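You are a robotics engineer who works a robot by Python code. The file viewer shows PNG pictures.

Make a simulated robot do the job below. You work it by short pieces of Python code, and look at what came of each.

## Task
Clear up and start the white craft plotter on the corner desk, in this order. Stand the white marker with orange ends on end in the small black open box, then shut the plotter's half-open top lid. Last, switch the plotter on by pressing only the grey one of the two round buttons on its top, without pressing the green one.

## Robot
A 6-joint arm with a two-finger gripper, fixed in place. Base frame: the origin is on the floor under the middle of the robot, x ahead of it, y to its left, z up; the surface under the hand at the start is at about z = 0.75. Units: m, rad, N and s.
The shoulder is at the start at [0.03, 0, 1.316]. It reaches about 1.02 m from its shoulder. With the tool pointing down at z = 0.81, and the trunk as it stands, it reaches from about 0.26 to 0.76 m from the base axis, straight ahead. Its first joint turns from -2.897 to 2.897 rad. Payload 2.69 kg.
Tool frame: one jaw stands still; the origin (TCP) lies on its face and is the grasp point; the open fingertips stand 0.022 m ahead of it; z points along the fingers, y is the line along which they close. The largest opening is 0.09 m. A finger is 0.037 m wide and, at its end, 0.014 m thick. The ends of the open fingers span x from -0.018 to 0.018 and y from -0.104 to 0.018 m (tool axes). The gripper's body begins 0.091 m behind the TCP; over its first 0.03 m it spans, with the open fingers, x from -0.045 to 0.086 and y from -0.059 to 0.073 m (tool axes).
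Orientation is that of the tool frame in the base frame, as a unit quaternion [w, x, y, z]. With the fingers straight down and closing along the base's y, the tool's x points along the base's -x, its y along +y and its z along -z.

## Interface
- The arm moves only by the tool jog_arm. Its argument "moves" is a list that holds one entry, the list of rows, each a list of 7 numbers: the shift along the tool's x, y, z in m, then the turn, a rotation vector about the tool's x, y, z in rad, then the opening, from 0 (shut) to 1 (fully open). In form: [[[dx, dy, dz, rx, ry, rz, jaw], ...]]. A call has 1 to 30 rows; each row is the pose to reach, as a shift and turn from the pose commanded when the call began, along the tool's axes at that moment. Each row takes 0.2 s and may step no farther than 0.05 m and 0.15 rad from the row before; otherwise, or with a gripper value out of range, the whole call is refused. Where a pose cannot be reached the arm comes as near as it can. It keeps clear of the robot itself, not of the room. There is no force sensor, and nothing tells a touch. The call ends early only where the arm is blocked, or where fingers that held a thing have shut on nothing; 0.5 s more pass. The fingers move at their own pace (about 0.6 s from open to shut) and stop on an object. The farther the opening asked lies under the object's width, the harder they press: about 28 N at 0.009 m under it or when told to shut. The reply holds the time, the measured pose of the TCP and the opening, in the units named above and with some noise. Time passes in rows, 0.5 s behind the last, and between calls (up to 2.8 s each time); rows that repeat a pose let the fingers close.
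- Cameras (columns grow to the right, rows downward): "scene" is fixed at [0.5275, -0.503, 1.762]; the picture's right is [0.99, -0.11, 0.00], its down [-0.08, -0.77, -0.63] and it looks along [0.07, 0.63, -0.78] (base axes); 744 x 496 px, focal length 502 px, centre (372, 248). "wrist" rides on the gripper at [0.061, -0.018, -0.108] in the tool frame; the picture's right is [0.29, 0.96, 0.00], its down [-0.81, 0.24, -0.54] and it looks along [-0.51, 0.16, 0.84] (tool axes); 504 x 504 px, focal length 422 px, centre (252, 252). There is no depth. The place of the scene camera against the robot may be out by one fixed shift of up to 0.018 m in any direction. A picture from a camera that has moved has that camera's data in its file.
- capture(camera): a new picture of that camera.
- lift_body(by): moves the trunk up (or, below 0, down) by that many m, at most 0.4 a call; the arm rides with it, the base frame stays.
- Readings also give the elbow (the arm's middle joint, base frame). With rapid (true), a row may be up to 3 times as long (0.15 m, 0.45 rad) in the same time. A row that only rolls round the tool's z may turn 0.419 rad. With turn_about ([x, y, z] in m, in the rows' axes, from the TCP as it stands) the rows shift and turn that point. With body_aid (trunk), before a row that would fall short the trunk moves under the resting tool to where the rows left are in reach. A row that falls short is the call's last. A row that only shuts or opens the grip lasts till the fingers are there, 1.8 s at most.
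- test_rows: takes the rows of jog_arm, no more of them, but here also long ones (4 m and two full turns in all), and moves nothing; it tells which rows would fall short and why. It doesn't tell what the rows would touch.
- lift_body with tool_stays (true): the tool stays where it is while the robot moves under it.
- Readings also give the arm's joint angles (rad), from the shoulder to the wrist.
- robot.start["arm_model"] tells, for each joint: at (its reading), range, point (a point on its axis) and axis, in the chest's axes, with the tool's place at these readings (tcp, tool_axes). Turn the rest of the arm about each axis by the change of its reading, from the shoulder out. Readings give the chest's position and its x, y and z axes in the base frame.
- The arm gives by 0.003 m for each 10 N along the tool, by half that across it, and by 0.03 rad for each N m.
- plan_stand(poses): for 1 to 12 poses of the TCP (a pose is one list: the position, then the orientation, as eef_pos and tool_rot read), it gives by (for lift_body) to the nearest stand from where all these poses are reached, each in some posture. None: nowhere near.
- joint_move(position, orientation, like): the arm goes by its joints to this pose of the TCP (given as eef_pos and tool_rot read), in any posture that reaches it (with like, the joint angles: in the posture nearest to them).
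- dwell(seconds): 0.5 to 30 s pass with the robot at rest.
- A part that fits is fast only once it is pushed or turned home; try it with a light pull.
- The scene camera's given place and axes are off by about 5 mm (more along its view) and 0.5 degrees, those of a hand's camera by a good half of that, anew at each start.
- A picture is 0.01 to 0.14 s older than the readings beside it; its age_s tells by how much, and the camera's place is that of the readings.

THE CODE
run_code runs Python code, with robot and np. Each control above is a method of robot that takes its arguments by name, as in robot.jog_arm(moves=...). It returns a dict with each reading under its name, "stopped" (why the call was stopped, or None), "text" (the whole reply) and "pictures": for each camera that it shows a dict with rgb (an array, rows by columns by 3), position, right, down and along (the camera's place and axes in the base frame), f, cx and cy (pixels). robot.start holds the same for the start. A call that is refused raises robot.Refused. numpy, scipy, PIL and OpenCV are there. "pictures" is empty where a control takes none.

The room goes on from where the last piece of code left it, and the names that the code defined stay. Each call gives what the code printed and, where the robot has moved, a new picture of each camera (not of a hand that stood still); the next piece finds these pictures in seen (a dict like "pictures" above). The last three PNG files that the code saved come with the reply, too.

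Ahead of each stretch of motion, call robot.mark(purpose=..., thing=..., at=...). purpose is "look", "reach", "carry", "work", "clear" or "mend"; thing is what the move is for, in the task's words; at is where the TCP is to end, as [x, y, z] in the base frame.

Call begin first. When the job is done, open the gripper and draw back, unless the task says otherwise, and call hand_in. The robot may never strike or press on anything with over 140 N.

Request:
begin()

```text
The code runs in /workdir/runs/start0.
clock: 0.0
eef_pos: [0.2686, 0.3295, 1.3059]
tool_rot: [-0.001, 0.0, 1.0, -0.001]
finger_gap: 0.0901
joint angles: [-0.946, 0.073, 0.0, 2.079, 0.0, 0.99, 0.946]
elbow: [0.0713, 0.0569, 1.7162]
trunk travel left (down, up): [-0.385, 0.155]
chest position: [0.0013, 0.0015, 1.316]
chest axes: [[1.0, 0.0, -0.0013], [0.0, 1.0, -0.0013], [0.0013, 0.0013, 1.0]]
at 0 s; pictures: scene, wrist
```

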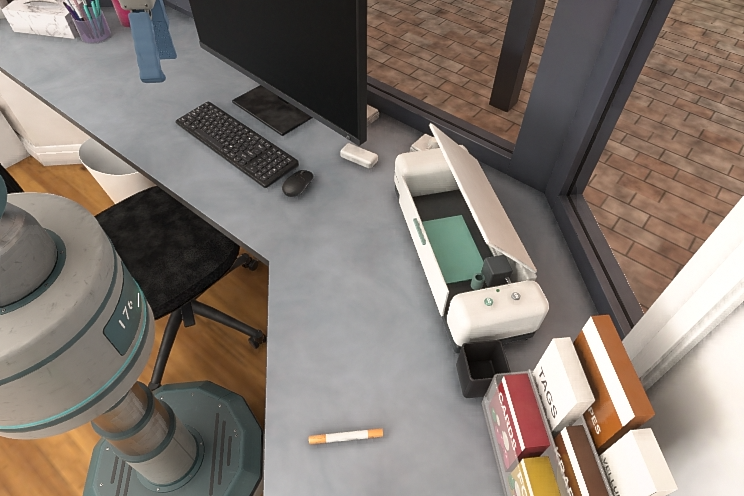

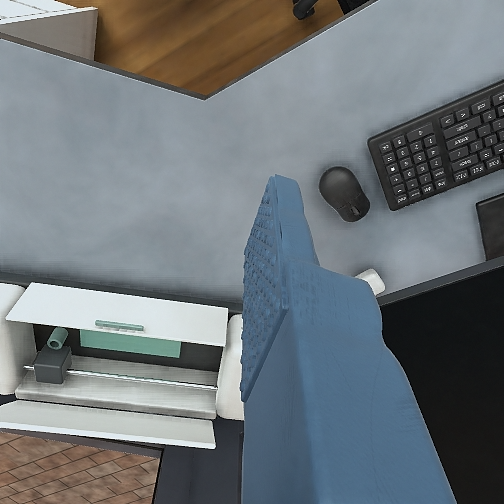

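```python
from PIL import Image
import json
st=robot.start
print(st.keys())
for k,v in st.items():
    if k!='pictures': print(k,v)
for n,p in st['pictures'].items():
    print(n,{k:(v if k!='rgb' else v.shape) for k,v in p.items()})
def crop(p,box,s,name):
    im=Image.fromarray(np.asarray(p['rgb']).astype(np.uint8)).crop(box)
    im=im.resize((int(im.width*s),int(im.height*s)),Image.BICUBIC); im.save(name)
S0=st['pictures']['scene']; W0=st['pictures']['wrist']
crop(S0,(380,110,580,410),4,'a.png')
crop(S0,(290,400,410,470),8,'b.png')
crop(W0,(0,250,260,470),4,'c.png')
```

```text
dict_keys(['stopped', 'text', 'clock', 'eef_pos', 'tool_rot', 'finger_gap', 'joint angles', 'elbow', 'trunk travel left (down, up)', 'chest position', 'chest axes', 'pictures', 'arm_model'])
stopped None
text clock: 0.0
eef_pos: [0.2686, 0.3295, 1.3059]
tool_rot: [-0.001, 0.0, 1.0, -0.001]
finger_gap: 0.0901
joint angles: [-0.946, 0.073, 0.0, 2.079, 0.0, 0.99, 0.946]
elbow: [0.0713, 0.0569, 1.7162]
trunk travel left (down, up): [-0.385, 0.155]
chest position: [0.0013, 0.0015, 1.316]
chest axes: [[1.0, 0.0, -0.0013], [0.0, 1.0, -0.0013], [0.0013, 0.0013, 1.0]]
clock 0.0
eef_pos [0.2686, 0.3295, 1.3059]
tool_rot [-0.001, 0.0, 1.0, -0.001]
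finger_gap 0.0901
joint angles [-0.946, 0.073, 0.0, 2.079, 0.0, 0.99, 0.946]
elbow [0.0713, 0.0569, 1.7162]
trunk travel left (down, up) [-0.385, 0.155]
chest position [0.0013, 0.0015, 1.316]
chest axes [[1.0, 0.0, -0.0013], [0.0, 1.0, -0.0013], [0.0013, 0.0013, 1.0]]
arm_model {'at': [-0.94597, 0.07418, 0.0, 2.07799, -0.00017, 0.98908, 0.94614], 'range': [[-2.86234, 2.86234], [-1.46608, 2.05949], [0.0, 0.0], [0.03491, 2.56563], [-2.86234, 2.86234], [-2.00713, 2.00713], [-3.00197, 3.00197]], 'point': [[0.0285, -0.0015, -0.1724], [0.0282, -0.0017, 0.0007], [0.0333, 0.0055, 0.1221], [0.0683, 0.0541, 0.4024], [0.1397, 0.153, 0.3699], [0.2643, 0.3258, 0.2304], [0.2644, 0.3259, 0.1604]], 'axis': [[0.0013, 0.0013, -1.0], [-0.8111, 0.585, -0.0003], [0.0, 0.0, 0.0], [-0.8111, 0.585, -0.0003], [0.4896, 0.6785, -0.5476], [-0.8111, 0.5849, -0.0005], [0.0017, 0.0015, -1.0]], 'slides': [False, False, False, False, False, False, False], 'tcp': [0.2647, 0.3261, -0.0076], 'tool_axes': [[-1.0, 0.0, -0.0017], [0.0, 1.0, 0.0015], [0.0017, 0.0015, -1.0]]}
scene {'position': array([ 0.5275, -0.503 ,  1.762 ]), 'right': array([ 0.9943, -0.1067,  0.    ]), 'down': array([-0.0827, -0.7709, -0.6316]), 'along': array([ 0.0674,  0.628 , -0.7753]), 'f': 501.8, 'cx': 372.0, 'cy': 248.0, 'age_s': 0.051, 'rgb': (496, 744, 3)}
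wrist {'position': array([0.2064, 0.3089, 1.414 ]), 'right': array([-0.2887,  0.9574, -0.0015]), 'down': array([0.8084, 0.2446, 0.5355]), 'along': array([ 0.5131,  0.1534, -0.8446]), 'f': 422.5, 'cx': 252.0, 'cy': 252.0, 'age_s': 0.042, 'rgb': (504, 504, 3)}
at 0 s; pictures: a.png, b.png, c.png
```

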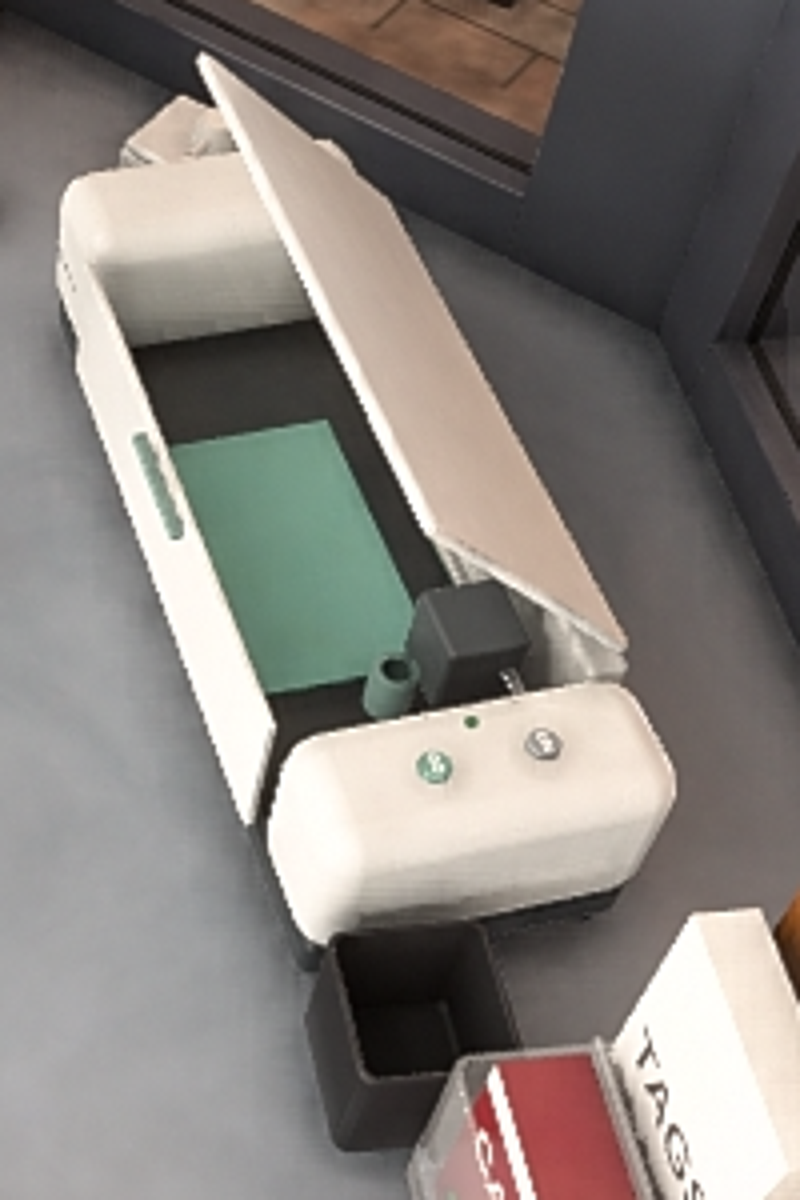

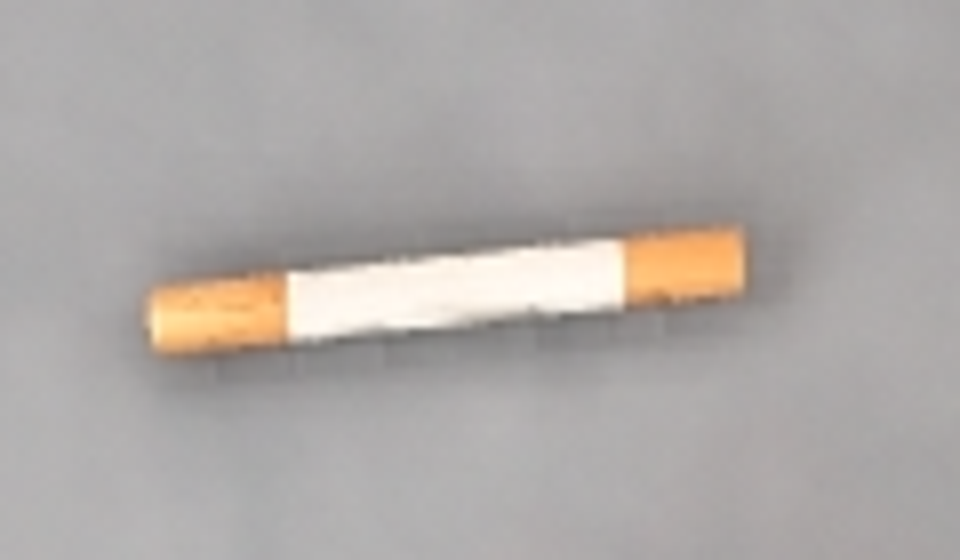

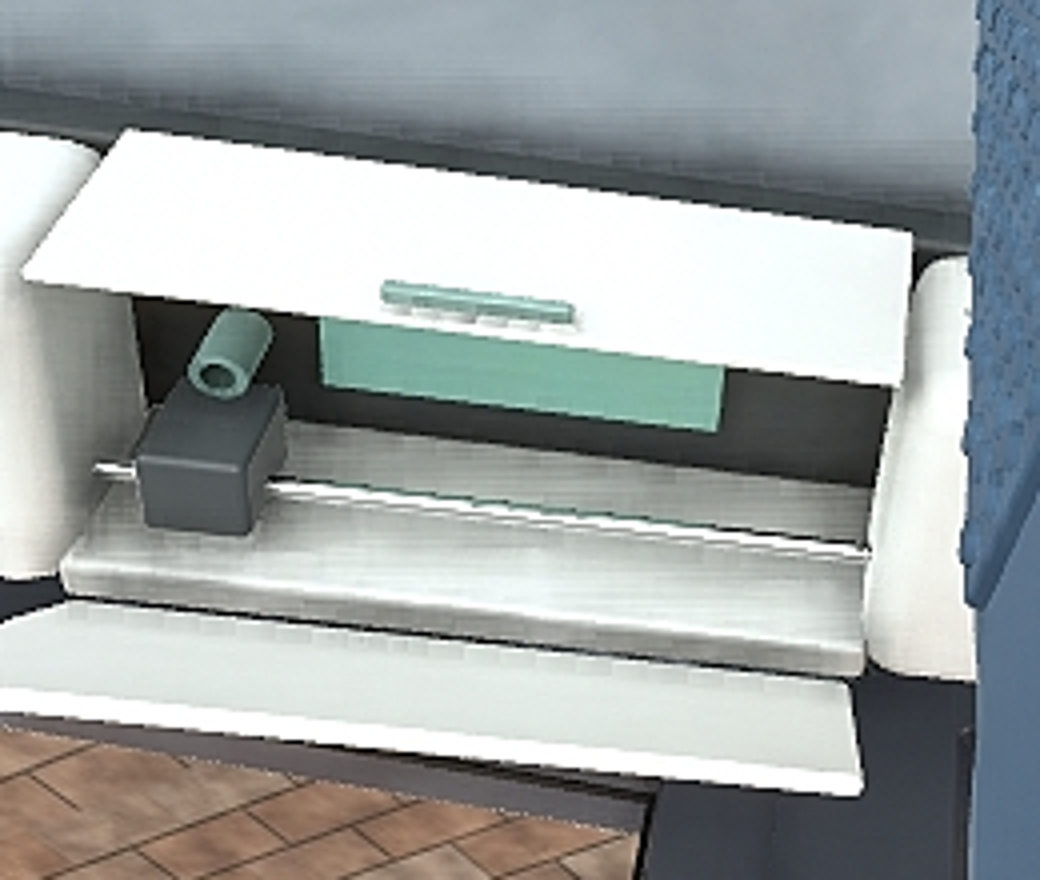

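```python
np.set_printoptions(precision=4,suppress=True)
from scipy.spatial.transform import Rotation as Rot
def ray(p,u,v):
    d=np.array(p['along'])+(u-p['cx'])/p['f']*np.array(p['right'])+(v-p['cy'])/p['f']*np.array(p['down'])
    return np.array(p['position'],float),d/np.linalg.norm(d)
def onz(p,u,v,z):
    o,d=ray(p,u,v); return o+d*(z-o[2])/d[2]
def tri(*obs):
    A=np.zeros((3,3));b=np.zeros(3);rs=[]
    for p,u,v in obs:
        o,d=ray(p,u,v);M=np.eye(3)-np.outer(d,d);A+=M;b+=M@o;rs.append((o,M))
    x=np.linalg.solve(A,b)
    return x,[round(float(np.linalg.norm(M@(x-o))),4) for o,M in rs]
def proj(p,x):
    d=np.array(x)-np.array(p['position']);z=d@np.array(p['along'])
    return np.array([p['cx']+p['f']*(d@np.array(p['right']))/z,p['cy']+p['f']*(d@np.array(p['down']))/z])
sa=lambda x,y:(S0,380+x/4,110+y/4)
wc=lambda x,y:(W0,x/4,250+y/4)
print('desk corner',tri((S0,269,262),(W0,205,97)))
print('lid far tip',tri(sa(200,55),wc(862,793)))
print('door top near',tri(sa(274,722),wc(24,274)))
print('door bot near',tri(sa(248,824),wc(128,130)))
print('door top far',tri(sa(92,265),wc(902,385)))
print('door bot far',tri(sa(78,362),wc(912,233)))
print('handle near',tri(sa(177,536),wc(384,291)))
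print('handle far',tri(sa(139,436),wc(573,313)))
print('mat corner',tri(sa(326,421),wc(718,431)))
print('pen holder',tri(sa(396,668),wc(218,376)))
print('lid hinge near',tri(sa(626,645),wc(66,600)))
print('lid hinge far',tri(sa(388,198),wc(850,683)))
print('mouse', tri((S0,298,182),(W0,344,193)))
print('keyboard', tri((S0,266,187),(W0,369,141)),tri((S0,298,163),(W0,391,210)))
for z in (0.75,0.758):
    print('marker',onz(S0,290+150/8,400+322/8,z),onz(S0,290+745/8,400+260/8,z))
for z in (0.86,0.87,0.88):
    print('btn',onz(*sa(543,744),z),onz(*sa(434,766),z))
print('box bottom', onz(*sa(335,1150),0.75),onz(*sa(305,1025),0.75))
for z in (0.82,0.83,0.84,0.85):
    print('box',z,[onz(*sa(*q),z) for q in [(328,935),(483,920),(360,1082),(520,1060)]])
crop(S0,(440,320,560,420),9,'a.png')
crop(S0,(440,290,700,496),4,'b.png')
crop(S0,(90,0,230,110),7,'c.png')
```

```text
desk corner (array([0.3567, 0.2814, 0.7743]), [0.0027, 0.0027])
lid far tip (array([0.7597, 0.4206, 1.0532]), [0.0001, 0.0001])
door top near (array([0.7477, 0.0633, 0.9043]), [0.001, 0.001])
door bot near (array([0.7455, 0.0621, 0.8092]), [0.0027, 0.0027])
door top far (array([0.7038, 0.412 , 0.9062]), [0.0008, 0.0008])
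door bot far (array([0.6973, 0.4108, 0.82  ]), [0.0013, 0.0013])
handle near (array([0.7219, 0.199 , 0.8965]), [0.002, 0.002])
handle far (array([0.7119, 0.2746, 0.8973]), [0.0011, 0.0011])
mat corner (array([0.8519, 0.3507, 0.813 ]), [0.0013, 0.0013])
pen holder (array([0.8353, 0.1238, 0.8569]), [0.0018, 0.0018])
lid hinge near (array([0.9378, 0.0843, 0.9133]), [0.0007, 0.0007])
lid hinge far (array([0.8951, 0.4392, 0.9145]), [0.0034, 0.0034])
mouse (array([0.4318, 0.5275, 0.8033]), [0.0015, 0.0015])
keyboard (array([0.3444, 0.5316, 0.7921]), [0.0014, 0.0014]) (array([0.4349, 0.6099, 0.8029]), [0.0015, 0.0015])
marker [ 0.4384 -0.1587  0.75  ] [ 0.5868 -0.1593  0.75  ]
marker [ 0.4391 -0.1614  0.758 ] [ 0.5863 -0.162   0.758 ]
btn [0.8991 0.0622 0.86  ] [0.8373 0.0547 0.86  ]
btn [0.895 0.056 0.87 ] [0.8339 0.0486 0.87  ]
btn [0.8909 0.0497 0.88  ] [0.8304 0.0424 0.88  ]
box bottom [ 0.7634 -0.1051  0.75  ] [ 0.7628 -0.0338  0.75  ]
box 0.82 [array([ 0.7693, -0.0174,  0.82  ]), array([ 0.8524, -0.0175,  0.82  ]), array([ 0.7672, -0.0994,  0.82  ]), array([ 0.8498, -0.0965,  0.82  ])]
box 0.83 [array([ 0.7667, -0.0226,  0.83  ]), array([ 0.849 , -0.0226,  0.83  ]), array([ 0.7647, -0.1037,  0.83  ]), array([ 0.8463, -0.1008,  0.83  ])]
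box 0.84 [array([ 0.7642, -0.0277,  0.84  ]), array([ 0.8455, -0.0278,  0.84  ]), array([ 0.7621, -0.108 ,  0.84  ]), array([ 0.8429, -0.1051,  0.84  ])]
box 0.85 [array([ 0.7616, -0.0329,  0.85  ]), array([ 0.8421, -0.0329,  0.85  ]), array([ 0.7596, -0.1123,  0.85  ]), array([ 0.8395, -0.1094,  0.85  ])]
at 0 s; pictures: a.png, b.png, c.png
```

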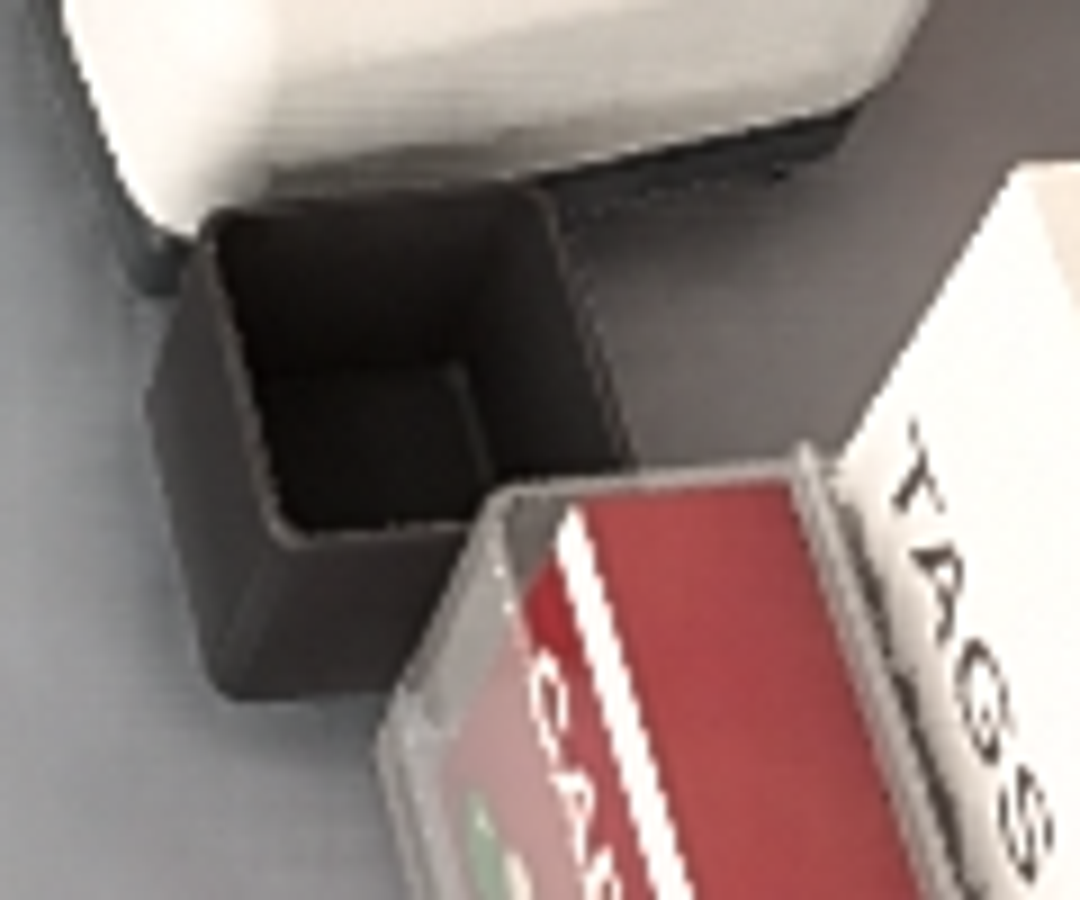

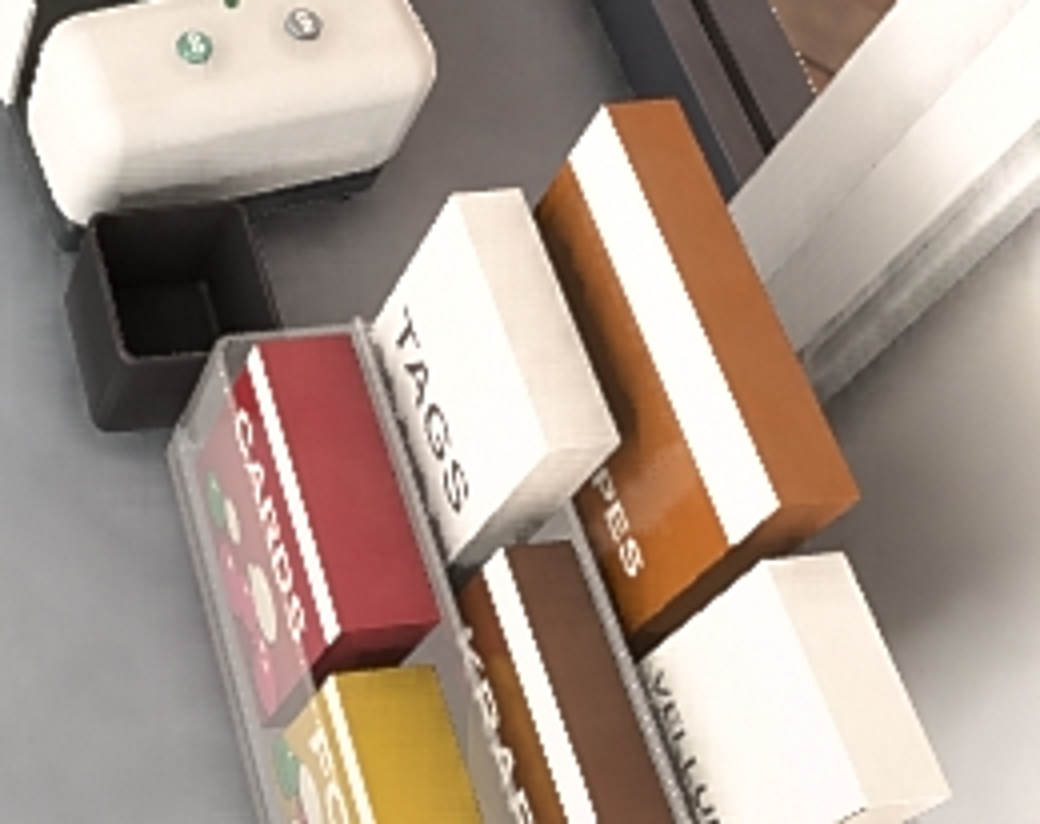

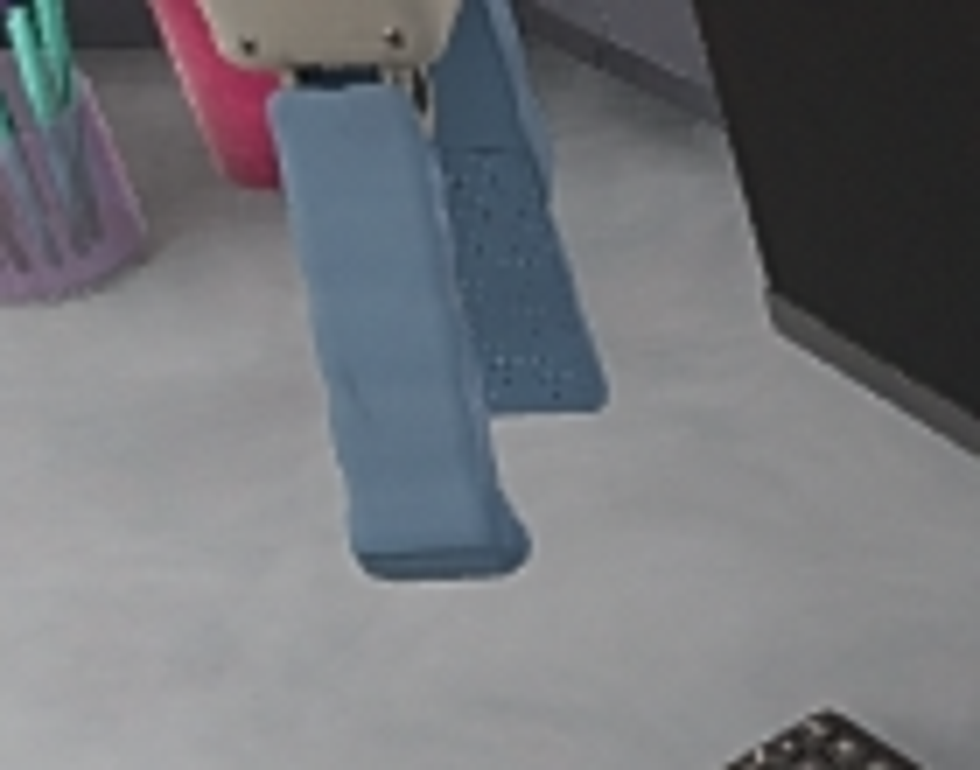

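```python
r=robot.capture(camera='wrist'); print(r.keys()); print(r['text'])
def snap(cam,n=6):
    ps=[robot.capture(camera=cam)['pictures'][cam] for _ in range(n)]
    p=dict(ps[0]); p['rgb']=np.mean([np.asarray(q['rgb'],float) for q in ps],0)
    for k in ('position','right','down','along'):
        p[k]=np.mean([q[k] for q in ps],0)
    p['sd']=np.std([q['position'] for q in ps],0)
    return p
W0a=snap('wrist',4);S0a=snap('scene',4)
print(W0a['position'],W0a['sd'],W0a['along'])
def q2R(q): return Rot.from_quat([q[1],q[2],q[3],q[0]])
def R2q(R):
    q=R.as_quat(); return [float(q[3]),float(q[0]),float(q[1]),float(q[2])]
Rdown=Rot.from_matrix(np.diag([-1,1,-1.]))
def ori(a,yaw=0,roll=0):
    return Rot.from_euler('z',yaw,degrees=True)*Rot.from_euler('y',-a,degrees=True)*Rdown*Rot.from_euler('z',roll,degrees=True)
print(ori(70).as_matrix())
for P in ([[0.57,-0.155,0.785]+R2q(ori(-20))],[[0.81,-0.06,0.89]+R2q(ori(70,8))],[[0.87,0.03,0.94]+R2q(ori(35))],[[0.76,0.2,0.94]+R2q(ori(30))],[[0.80,0.2,1.08]+R2q(ori(30))]):
    print(robot.plan_stand(poses=P)['text'])
p0=np.array(st['eef_pos']);R0=q2R(st['tool_rot'])
for t in ([-0.018,0,0.022],[0.018,0,0.022],[-0.018,-0.09,0.022],[0.018,-0.09,0.022],[-0.018,-0.104,0.022],[0.018,-0.104,0.022]):
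    x=p0+R0.apply(t); u=proj(S0,x); print(t,(u-[90,0])*7, proj(W0,x))
crop(S0a,(90,0,230,110),7,'c.png')
crop(W0a,(200,150,460,504),3,'b.png')
g=dict(S0a); g['rgb']=255*(S0a['rgb']/255)**0.55
crop(g,(440,320,540,410),10,'a.png')
```

```text
dict_keys(['stopped', 'text', 'taken', 'pictures'])
taken
[0.2064 0.3089 1.414 ] [0. 0. 0.] [ 0.5131  0.1534 -0.8446]
[[-0.342   0.      0.9397]
 [ 0.      1.      0.    ]
 [-0.9397  0.     -0.342 ]]
by: -0.3
by: -0.1
by: -0.1
by: -0.1
by: 0.0
[-0.018, 0, 0.022] [659.0648 455.3808] [243.0522 252.3789]
[0.018, 0, 0.022] [511.5997 463.519 ] [274.1979 161.9155]
[-0.018, -0.09, 0.022] [609.3788 663.4631] [-17.4375 186.3844]
[0.018, -0.09, 0.022] [451.5499 672.7964] [-22.3857  75.4967]
[-0.018, -0.104, 0.022] [601.0265 698.4422] [-62.6919 174.9193]
[0.018, -0.104, 0.022] [441.4531 707.9844] [-74.7462  60.2399]
at 0 s; pictures: scene, wrist, c.png, b.png, a.png
```

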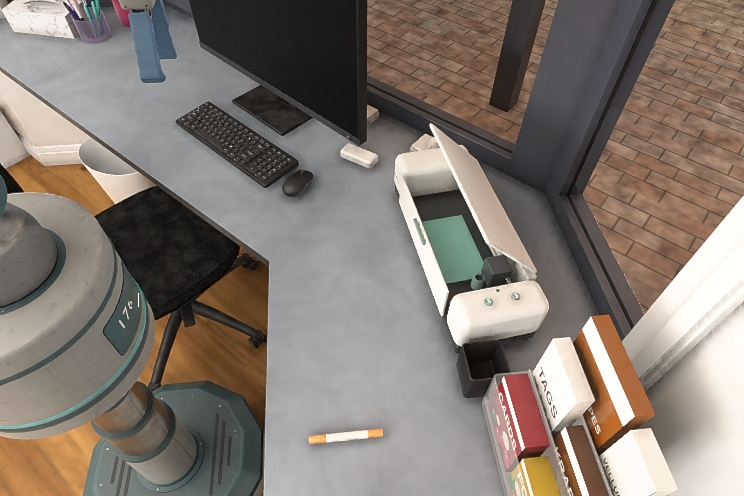

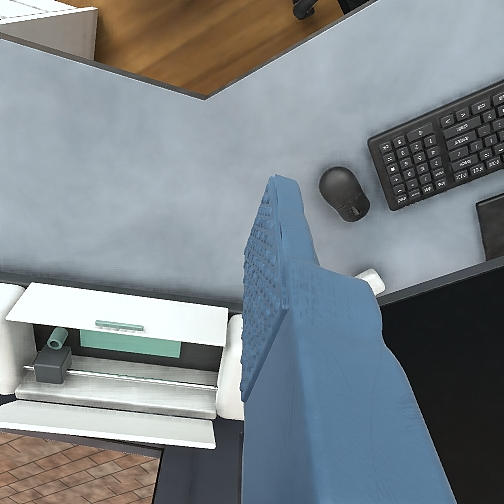

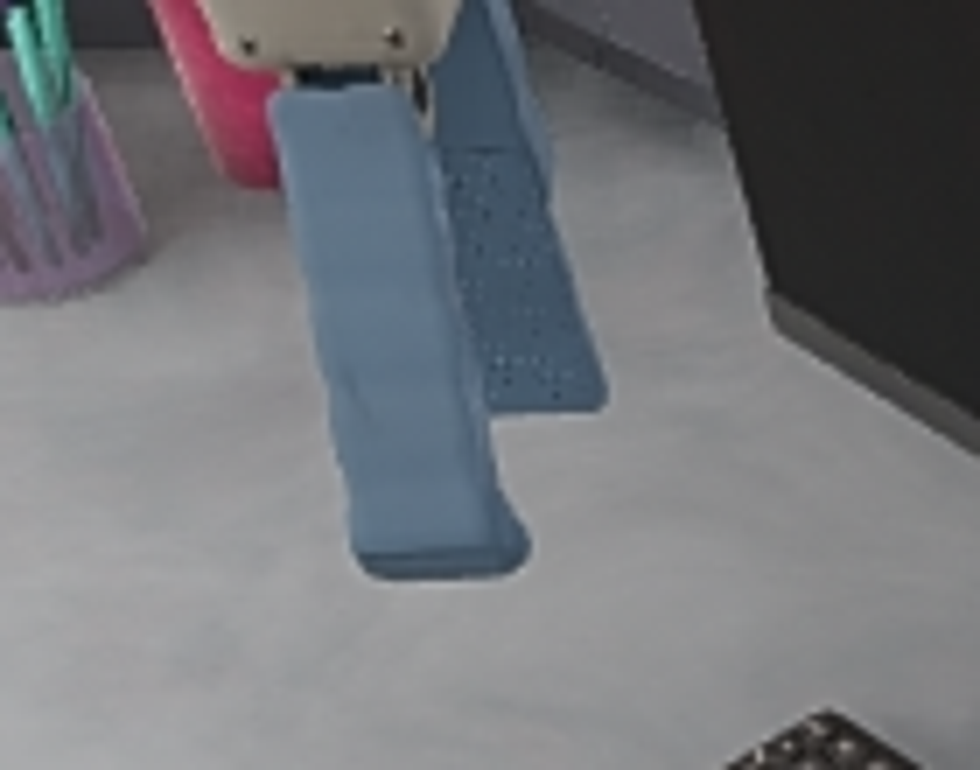

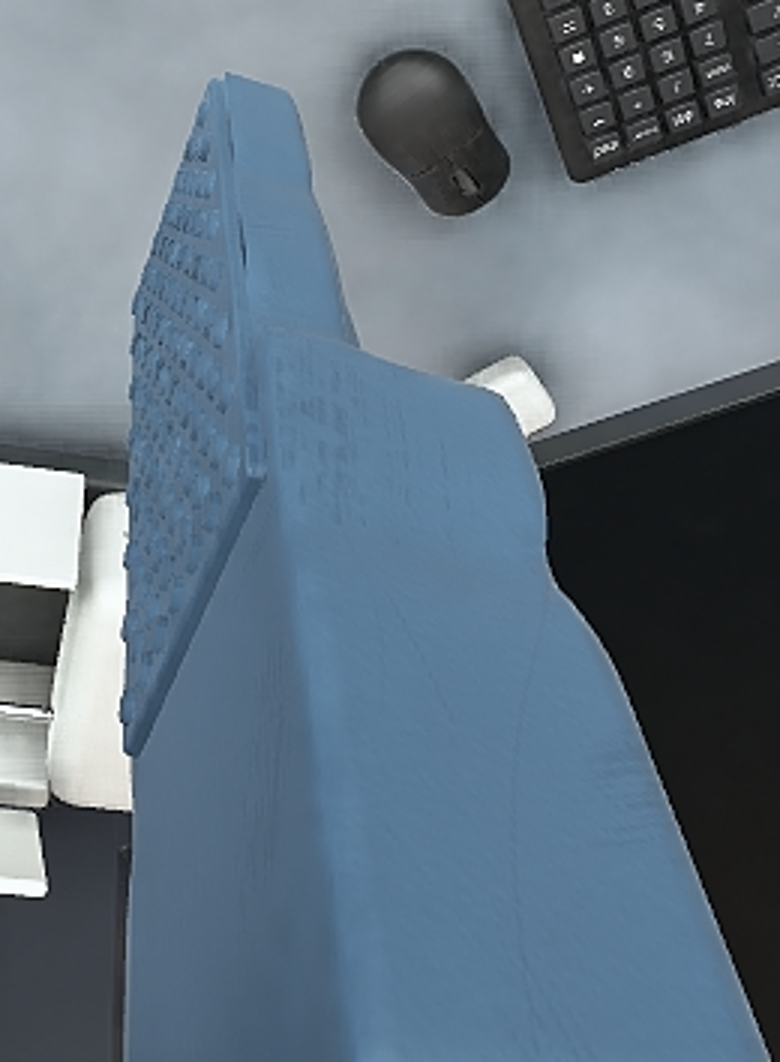

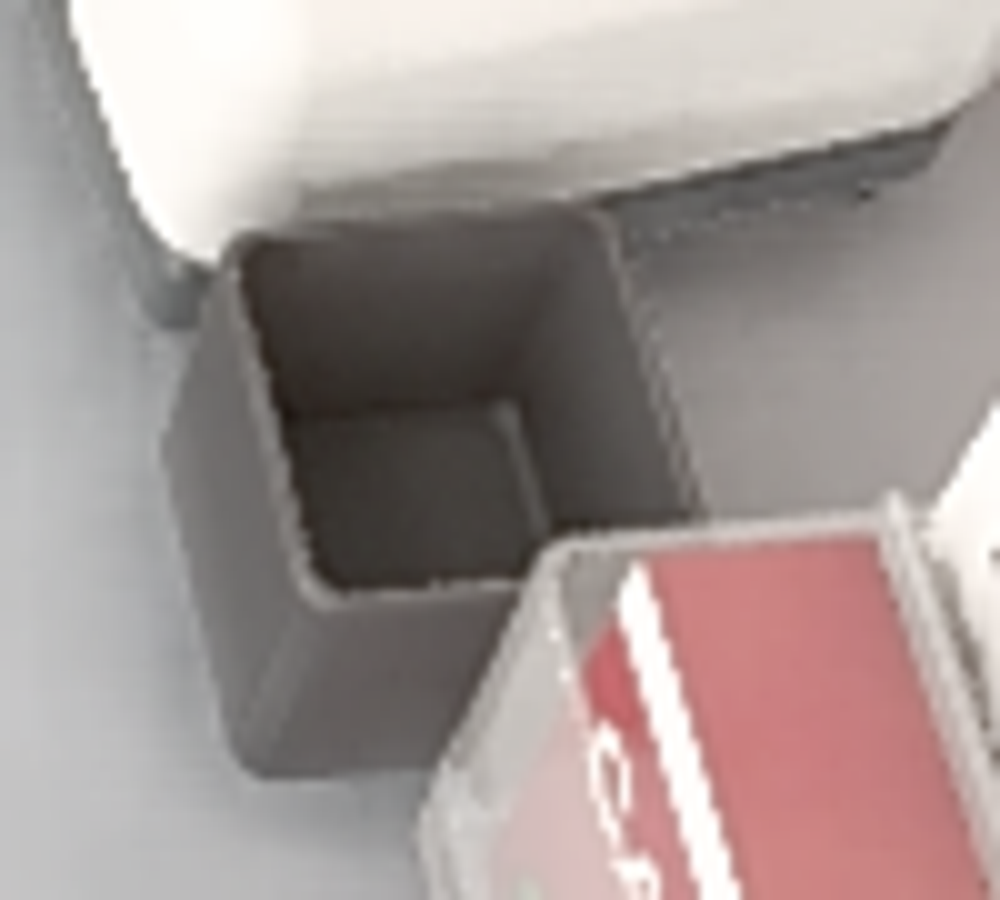

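```python
from scipy.optimize import least_squares
from scipy.spatial.transform import Slerp
am=st['arm_model']
def fk(q,chest=np.array([0.0013,0.0015,1.316])):
    R=Rot.identity();t=np.zeros(3);pts=[]
    for i in range(7):
        p=np.array(am['point'][i]);a=np.array(am['axis'][i]);pts.append(R.apply(p)+t+chest)
        Ri=Rot.from_rotvec(a*(q[i]-am['at'][i]))
        t=t+R.apply(p-Ri.apply(p));R=R*Ri
    return R.apply(am['tcp'])+t+chest,R*Rot.from_matrix(np.array(am['tool_axes']).T),pts
def ik(p,R,q0,chest=np.array([0.0013,0.0015,1.316])):
    idx=[0,1,3,4,5,6]
    def f(x):
        q=np.zeros(7);q[idx]=x;a,b,_=fk(q,chest);return np.r_[a-p,0.3*(b*R.inv()).as_rotvec()]
    s=least_squares(f,np.array(q0)[idx]);q=np.zeros(7);q[idx]=s.x;return q,np.linalg.norm(s.fun)
cmd={'p':p0.copy(),'R':R0,'j':1.0}
def row(p,R,j,c=None):
    c=c or cmd
    return [float(v) for v in np.r_[c['R'].inv().apply(np.array(p)-c['p']),(c['R'].inv()*R).as_rotvec(),j]]
W=[([0.46,-0.03,1.13],ori(0)),([0.58,-0.15,0.86],ori(-20)),([0.57,-0.155,0.785],ori(-20)),([0.58,-0.15,0.86],ori(-20)),([0.66,-0.11,1.0],ori(25,4)),([0.81,-0.06,1.02],ori(70,8)),([0.81,-0.06,0.89],ori(70,8)),([0.74,-0.06,1.0],ori(60,8)),([0.70,0.1,1.10],ori(40,8)),([0.80,0.2,1.08],ori(35,8)),([0.76,0.2,0.94],ori(30,8)),([0.87,0.03,0.98],ori(35)),([0.87,0.03,0.93],ori(35))]
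for dz in (0,-0.1,-0.2):
    q=np.array(st['joint angles']);print(dz)
    for p,R in W:
        ch=np.array([0.0013,0.0015,1.316+dz])
        q,e=ik(np.array(p),R,q,ch);pts=fk(q,ch)[2];print(p,q.round(2),round(e,4),'elbow',pts[3].round(2),'wrist',pts[5].round(2))
print(robot.test_rows(moves=[[row(p,R,1) for p,R in W]])['text'])
```

```text
0
[0.46, -0.03, 1.13] [ 0.07  0.43  0.    2.17 -0.    0.54 -0.07] 0.0 elbow [ 0.23 -0.01  1.67] wrist [ 0.46 -0.03  1.37]
[0.58, -0.15, 0.86] [ 0.23  1.34  0.    1.19 -0.1   0.95 -0.16] 0.0 elbow [ 0.42 -0.09  1.37] wrist [ 0.66 -0.15  1.08]
[0.57, -0.155, 0.785] [ 0.24  1.51  0.    1.07 -0.11  0.91 -0.16] 0.0 elbow [ 0.42 -0.1   1.3 ] wrist [ 0.65 -0.15  1.01]
[0.58, -0.15, 0.86] [ 0.23  1.34  0.    1.19 -0.1   0.95 -0.16] 0.0 elbow [ 0.42 -0.09  1.37] wrist [ 0.66 -0.15  1.08]
[0.66, -0.11, 1.0] [ 0.22  0.91  0.    1.78 -1.82 -0.12  1.56] 0.0 elbow [ 0.37 -0.07  1.54] wrist [ 0.56 -0.12  1.22]
[0.81, -0.06, 1.02] [ 0.16  1.18  0.    1.58 -0.38 -0.86  0.14] 0.0 elbow [ 0.41 -0.06  1.43] wrist [ 0.59 -0.09  1.1 ]
[0.81, -0.06, 0.89] [ 0.16  1.48  0.    1.33 -0.36 -0.91  0.12] 0.0 elbow [ 0.43 -0.07  1.31] wrist [ 0.59 -0.09  0.97]
[0.74, -0.06, 1.0] [ 0.17  1.09  0.    1.79 -0.38 -0.8   0.11] 0.0 elbow [ 0.4  -0.07  1.47] wrist [ 0.54 -0.09  1.12]
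[0.7, 0.1, 1.1] [-0.15  0.75  0.    1.87  0.04 -0.18 -0.04] 0.0 elbow [0.33 0.05 1.59] wrist [0.55 0.08 1.28]
[0.8, 0.2, 1.08] [-0.28  1.    0.    1.33 -0.37  0.22  0.48] 0.0 elbow [0.38 0.1  1.5 ] wrist [0.66 0.18 1.27]
[0.76, 0.2, 0.94] [-0.29  1.19  0.    1.33 -0.68  0.12  0.81] 0.0 elbow [0.4  0.11 1.43] wrist [0.64 0.18 1.15]
[0.87, 0.03, 0.98] [-0.04  1.28  0.    1.03 -0.11  0.23  0.14] 0.0 elbow [0.43 0.02 1.4 ] wrist [0.73 0.03 1.17]
[0.87, 0.03, 0.93] [-0.04  1.38  0.    0.95 -0.13  0.2   0.16] 0.0 elbow [0.43 0.02 1.35] wrist [0.73 0.03 1.12]
-0.1
[0.46, -0.03, 1.13] [ 0.07  0.24  0.    2.1  -0.    0.8  -0.07] 0.0 elbow [ 0.16 -0.01  1.6 ] wrist [ 0.46 -0.03  1.37]
[0.58, -0.15, 0.86] [ 0.23  1.14  0.    1.33 -0.09  1.02 -0.17] 0.0 elbow [ 0.4  -0.09  1.35] wrist [ 0.66 -0.15  1.08]
[0.57, -0.155, 0.785] [ 0.24  1.27  0.    1.28 -0.11  0.93 -0.17] 0.0 elbow [ 0.42 -0.1   1.3 ] wrist [ 0.65 -0.15  1.01]
[0.58, -0.15, 0.86] [ 0.23  1.14  0.    1.33 -0.09  1.02 -0.17] 0.0 elbow [ 0.4  -0.09  1.35] wrist [ 0.66 -0.15  1.08]
[0.66, -0.11, 1.0] [ 0.22  0.71  0.    1.82  0.55  0.23 -0.8 ] 0.0 elbow [ 0.32 -0.06  1.5 ] wrist [ 0.56 -0.12  1.22]
[0.81, -0.06, 1.02] [ 0.16  0.97  0.    1.69 -0.41 -0.76  0.2 ] 0.0 elbow [ 0.38 -0.06  1.41] wrist [ 0.59 -0.09  1.1 ]
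[0.81, -0.06, 0.89] [ 0.16  1.25  0.    1.53 -0.37 -0.88  0.13] 0.0 elbow [ 0.42 -0.06  1.31] wrist [ 0.59 -0.09  0.97]
[0.74, -0.06, 1.0] [ 0.17  0.87  0.    1.88 -0.44 -0.68  0.19] 0.0 elbow [ 0.36 -0.06  1.45] wrist [ 0.54 -0.09  1.12]
[0.7, 0.1, 1.1] [-0.15  0.56  0.    1.86 -0.43  0.02  0.44] 0.0 elbow [0.28 0.04 1.54] wrist [0.55 0.08 1.28]
[0.8, 0.2, 1.08] [-0.28  0.85  0.    1.33 -0.22  0.37  0.32] 0.0 elbow [0.35 0.09 1.46] wrist [0.66 0.18 1.27]
[0.76, 0.2, 0.94] [-0.29  1.    0.    1.42 -0.37  0.21  0.49] 0.0 elbow [0.38 0.1  1.4 ] wrist [0.64 0.18 1.15]
[0.87, 0.03, 0.98] [-0.04  1.1   0.    1.1  -0.08  0.33  0.11] 0.0 elbow [0.41 0.02 1.37] wrist [0.73 0.03 1.17]
[0.87, 0.03, 0.93] [-0.04  1.19  0.    1.08 -0.1   0.27  0.13] 0.0 elbow [0.42 0.02 1.33] wrist [0.73 0.03 1.12]
-0.2
[0.46, -0.03, 1.13] [ 0.07  0.11  0.    1.97 -0.    1.06 -0.07] 0.0 elbow [ 0.11 -0.01  1.52] wrist [ 0.46 -0.03  1.37]
[0.58, -0.15, 0.86] [ 0.23  0.96  0.    1.39 -0.09  1.14 -0.18] 0.0 elbow [ 0.37 -0.08  1.32] wrist [ 0.66 -0.15  1.08]
[0.57, -0.155, 0.785] [ 0.24  1.07  0.    1.39 -0.1   1.02 -0.18] 0.0 elbow [ 0.39 -0.09  1.28] wrist [ 0.65 -0.15  1.01]
[0.58, -0.15, 0.86] [ 0.23  0.96  0.    1.39 -0.09  1.14 -0.18] 0.0 elbow [ 0.37 -0.08  1.32] wrist [ 0.66 -0.15  1.08]
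[0.66, -0.11, 1.0] [ 0.22  0.54  0.    1.78  0.3   0.41 -0.54] 0.0 elbow [ 0.27 -0.05  1.44] wrist [ 0.56 -0.12  1.22]
[0.81, -0.06, 1.02] [ 0.16  0.78  0.    1.73 -0.49 -0.63  0.3 ] 0.0 elbow [ 0.34 -0.05  1.38] wrist [ 0.59 -0.09  1.1 ]
[0.81, -0.06, 0.89] [ 0.16  1.03  0.    1.66 -0.4  -0.8   0.18] 0.0 elbow [ 0.39 -0.06  1.29] wrist [ 0.59 -0.09  0.97]
[0.74, -0.06, 1.0] [ 0.17  0.66  0.    1.92 -0.56 -0.53  0.33] 0.0 elbow [ 0.3  -0.05  1.41] wrist [ 0.54 -0.09  1.12]
[0.7, 0.1, 1.1] [-0.15  0.42  0.    1.79 -0.03  0.24  0.04] 0.0 elbow [0.23 0.03 1.47] wrist [0.55 0.08 1.28]
[0.8, 0.2, 1.08] [-0.28  0.74  0.    1.25 -0.15  0.55  0.24] 0.0 elbow [0.32 0.08 1.39] wrist [0.66 0.18 1.27]
[0.76, 0.2, 0.94] [-0.29  0.84  0.    1.43 -0.22  0.36  0.34] 0.0 elbow [0.34 0.09 1.36] wrist [0.64 0.18 1.15]
[0.87, 0.03, 0.98] [-0.04  0.96  0.    1.1  -0.06  0.47  0.08] 0.0 elbow [0.38 0.01 1.32] wrist [0.73 0.03 1.17]
[0.87, 0.03, 0.93] [-0.04  1.03  0.    1.11 -0.07  0.39  0.1 ] 0.0 elbow [0.4  0.02 1.29] wrist [0.73 0.03 1.12]
would fall short: row 9, 10, 11, 12 (row 9: joint 4, 6 at its end (1 is at the shoulder); short by 0.098 m and 0.175 rad; another posture of the arm reaches the last pose; with body_aid the robot looks for a place from which the rows are in reach)
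at 0 s; pictures: scene, wrist
```

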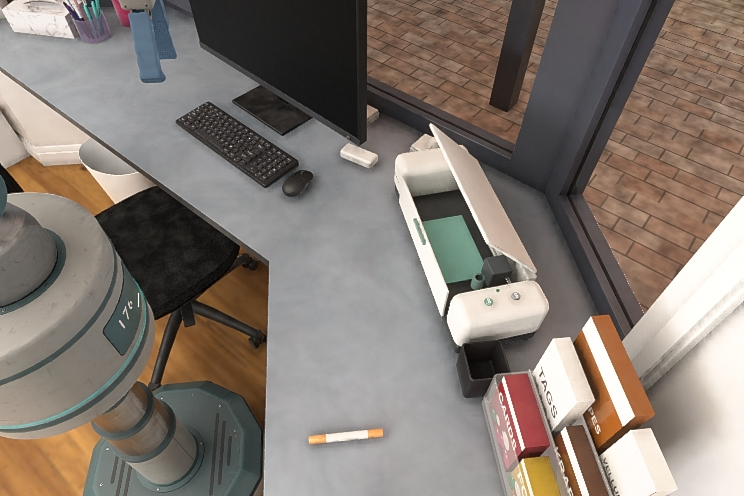

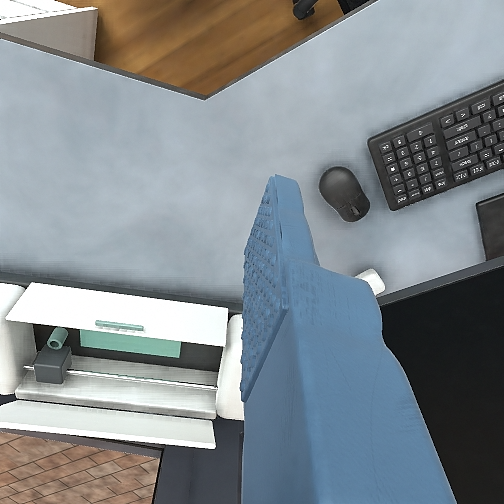

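```python
from scipy.interpolate import CubicSpline
def timed(fun,vmax=0.045,wmax=0.135,ramp=2.0):
    # fun(s)->(p,R,jaw), s in 0..1 ; trapezoid timing on the normalised path length
    ss=np.linspace(0,1,301);ps=[fun(s) for s in ss]
    d=[max(np.linalg.norm(b[0]-a[0])/vmax,(b[1]*a[1].inv()).magnitude()/wmax,1e-9) for a,b in zip(ps,ps[1:])]
    L=np.r_[0,np.cumsum(d)];n=int(np.ceil(L[-1]+min(ramp,L[-1])));r=min(ramp,n/2)
    tt=np.linspace(0,n,1001);v=np.minimum(1,np.minimum(tt,n-tt)/r);c=np.r_[0,np.cumsum((v[1:]+v[:-1])/2)];c/=c[-1]
    return [fun(float(np.interp(np.interp(k,tt,c)*L[-1],L,ss))) for k in range(1,n+1)]
def bez(pts,s):
    pts=[np.array(p,float) for p in pts]
    while len(pts)>1: pts=[(1-s)*a+s*b for a,b in zip(pts,pts[1:])]
    return pts[0]
def curve(ctrl,R1=None,j1=None,c=None):
    c=dict(c or cmd);R1=c['R'] if R1 is None else R1;j1=c['j'] if j1 is None else j1
    sl=Slerp([0,1],Rot.concatenate([c['R'],R1]))
    return lambda s:(bez([c['p']]+list(ctrl),s),sl(min(max(s,0),1)),c['j']+(j1-c['j'])*s)
def run(poses,test=False):
    rows=[row(*x) for x in poses]
    if test: print(len(rows),robot.test_rows(moves=[rows])['text']);return
    r=robot.jog_arm(moves=[rows])
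    cmd.update(p=np.array(poses[-1][0],float),R=poses[-1][1],j=poses[-1][2])
    print(r['text']);print('stopped',r['stopped'],'err',np.array(r['eef_pos'])-cmd['p'],(q2R(r['tool_rot'])*cmd['R'].inv()).as_rotvec())
    return r
robot.mark(purpose='reach',thing='white marker with orange ends',at=[0.57,-0.155,0.785])
P=timed(curve([[0.41,0.10,1.26],[0.49,-0.04,1.10]],ori(0),0.6))
run(P,True)
r1=run(P)
W1=robot.capture(camera='wrist')['pictures']['wrist'];S1=robot.capture(camera='scene')['pictures']['scene']
crop(W1,(0,0,504,504),2,'a.png')
```

```text
13 every row is in reach
clock: 3.6
eef_pos: [0.4882, -0.0418, 1.1018]
tool_rot: [-0.001, 0.0, 1.0, 0.001]
finger_gap: 0.0549
joint angles: [0.094, 0.524, 0.0, 2.1, 0.005, 0.517, -0.101]
elbow: [0.2668, -0.0233, 1.6451]
joints allow a turn about the tool's z of: [2.967, -2.793]
trunk travel left (down, up): [-0.385, 0.155]
chest position: [0.0045, 0.0002, 1.3161]
chest axes: [[1.0, 0.0, -0.0028], [0.0, 1.0, 0.0002], [0.0028, -0.0002, 1.0]]
stopped None err [-0.0018 -0.0018  0.0018] [ 0.002  0.002 -0.   ]
at 4 s; pictures: scene, wrist, a.png
```

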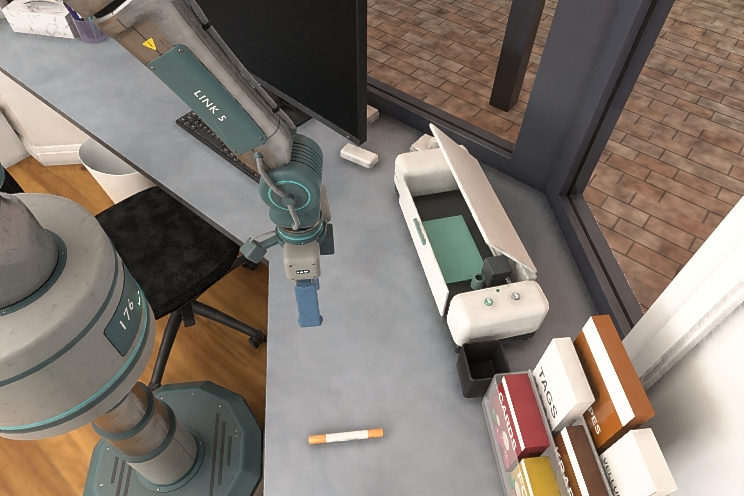

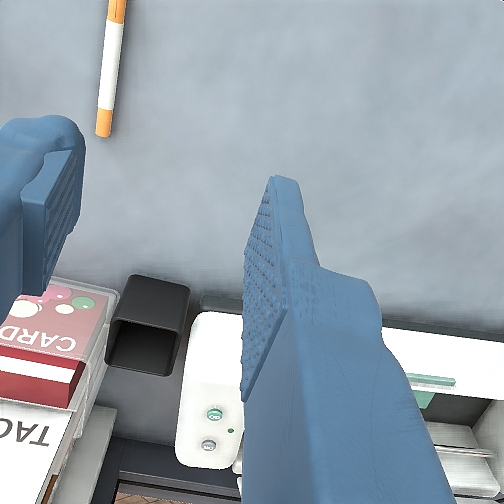

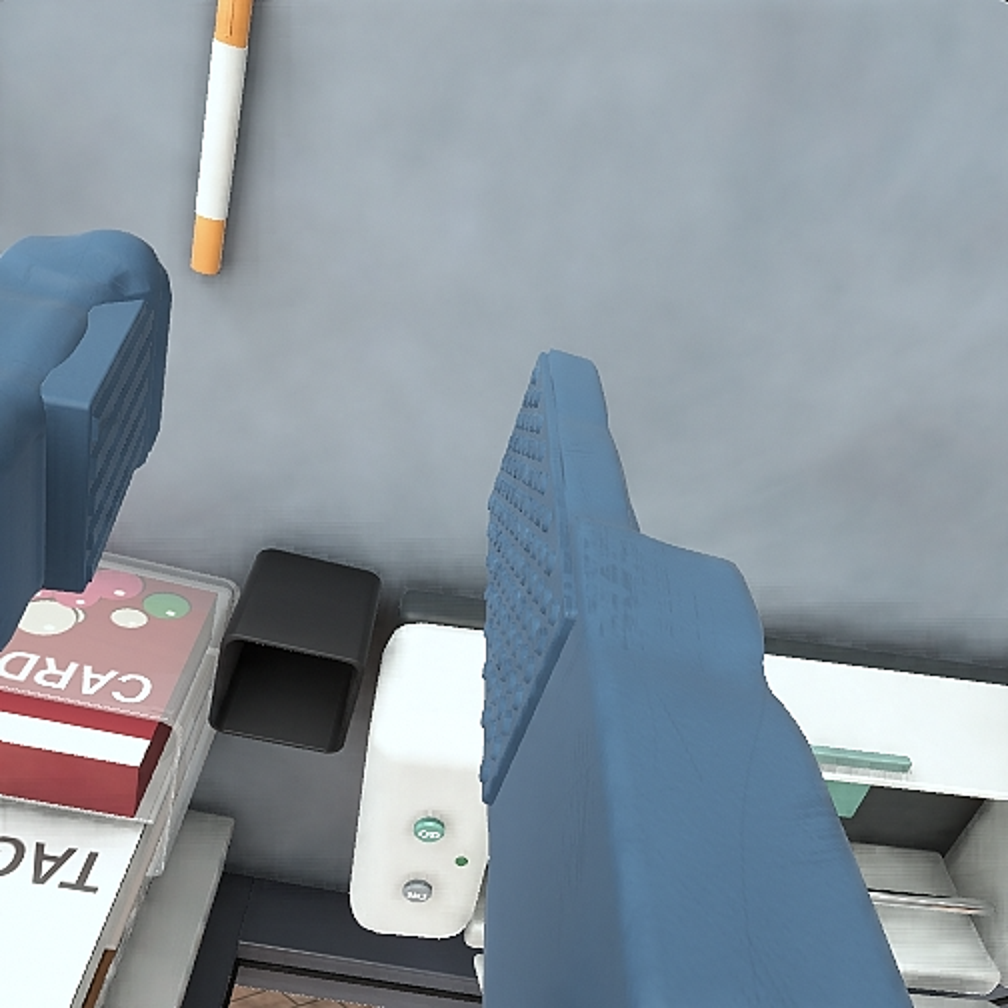

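```python
def gam(p,g=0.55):
    q=dict(p);q['rgb']=255*(np.asarray(p['rgb'])/255)**g;return q
crop(gam(W1,0.7),(90,260,260,480),5,'a.png')
crop(W1,(70,0,160,150),7,'b.png')
crop(S1,(230,200,360,340),7,'c.png')
print({k:v for k,v in W1.items() if k!='rgb'})
R1=q2R(r1['tool_rot']);print(R1.inv().apply(W1['position']-np.array(r1['eef_pos'])),R0.inv().apply(W0['position']-p0))
print(fk(r1['joint angles'],np.array(r1['chest position']))[0],fk(st['joint angles'])[0])
```

```text
{'position': array([ 0.4265, -0.0623,  1.2095]), 'right': array([-0.2895,  0.9571,  0.0038]), 'down': array([0.8097, 0.2427, 0.5344]), 'along': array([ 0.5105,  0.1579, -0.8453]), 'f': 422.5, 'cx': 252.0, 'cy': 252.0, 'age_s': 0.03}
[ 0.0619 -0.0203 -0.1076] [ 0.0624 -0.0208 -0.1079]
[ 0.488  -0.0435  1.1049] [0.2656 0.3271 1.3085]
at 4 s; pictures: a.png, b.png, c.png
```

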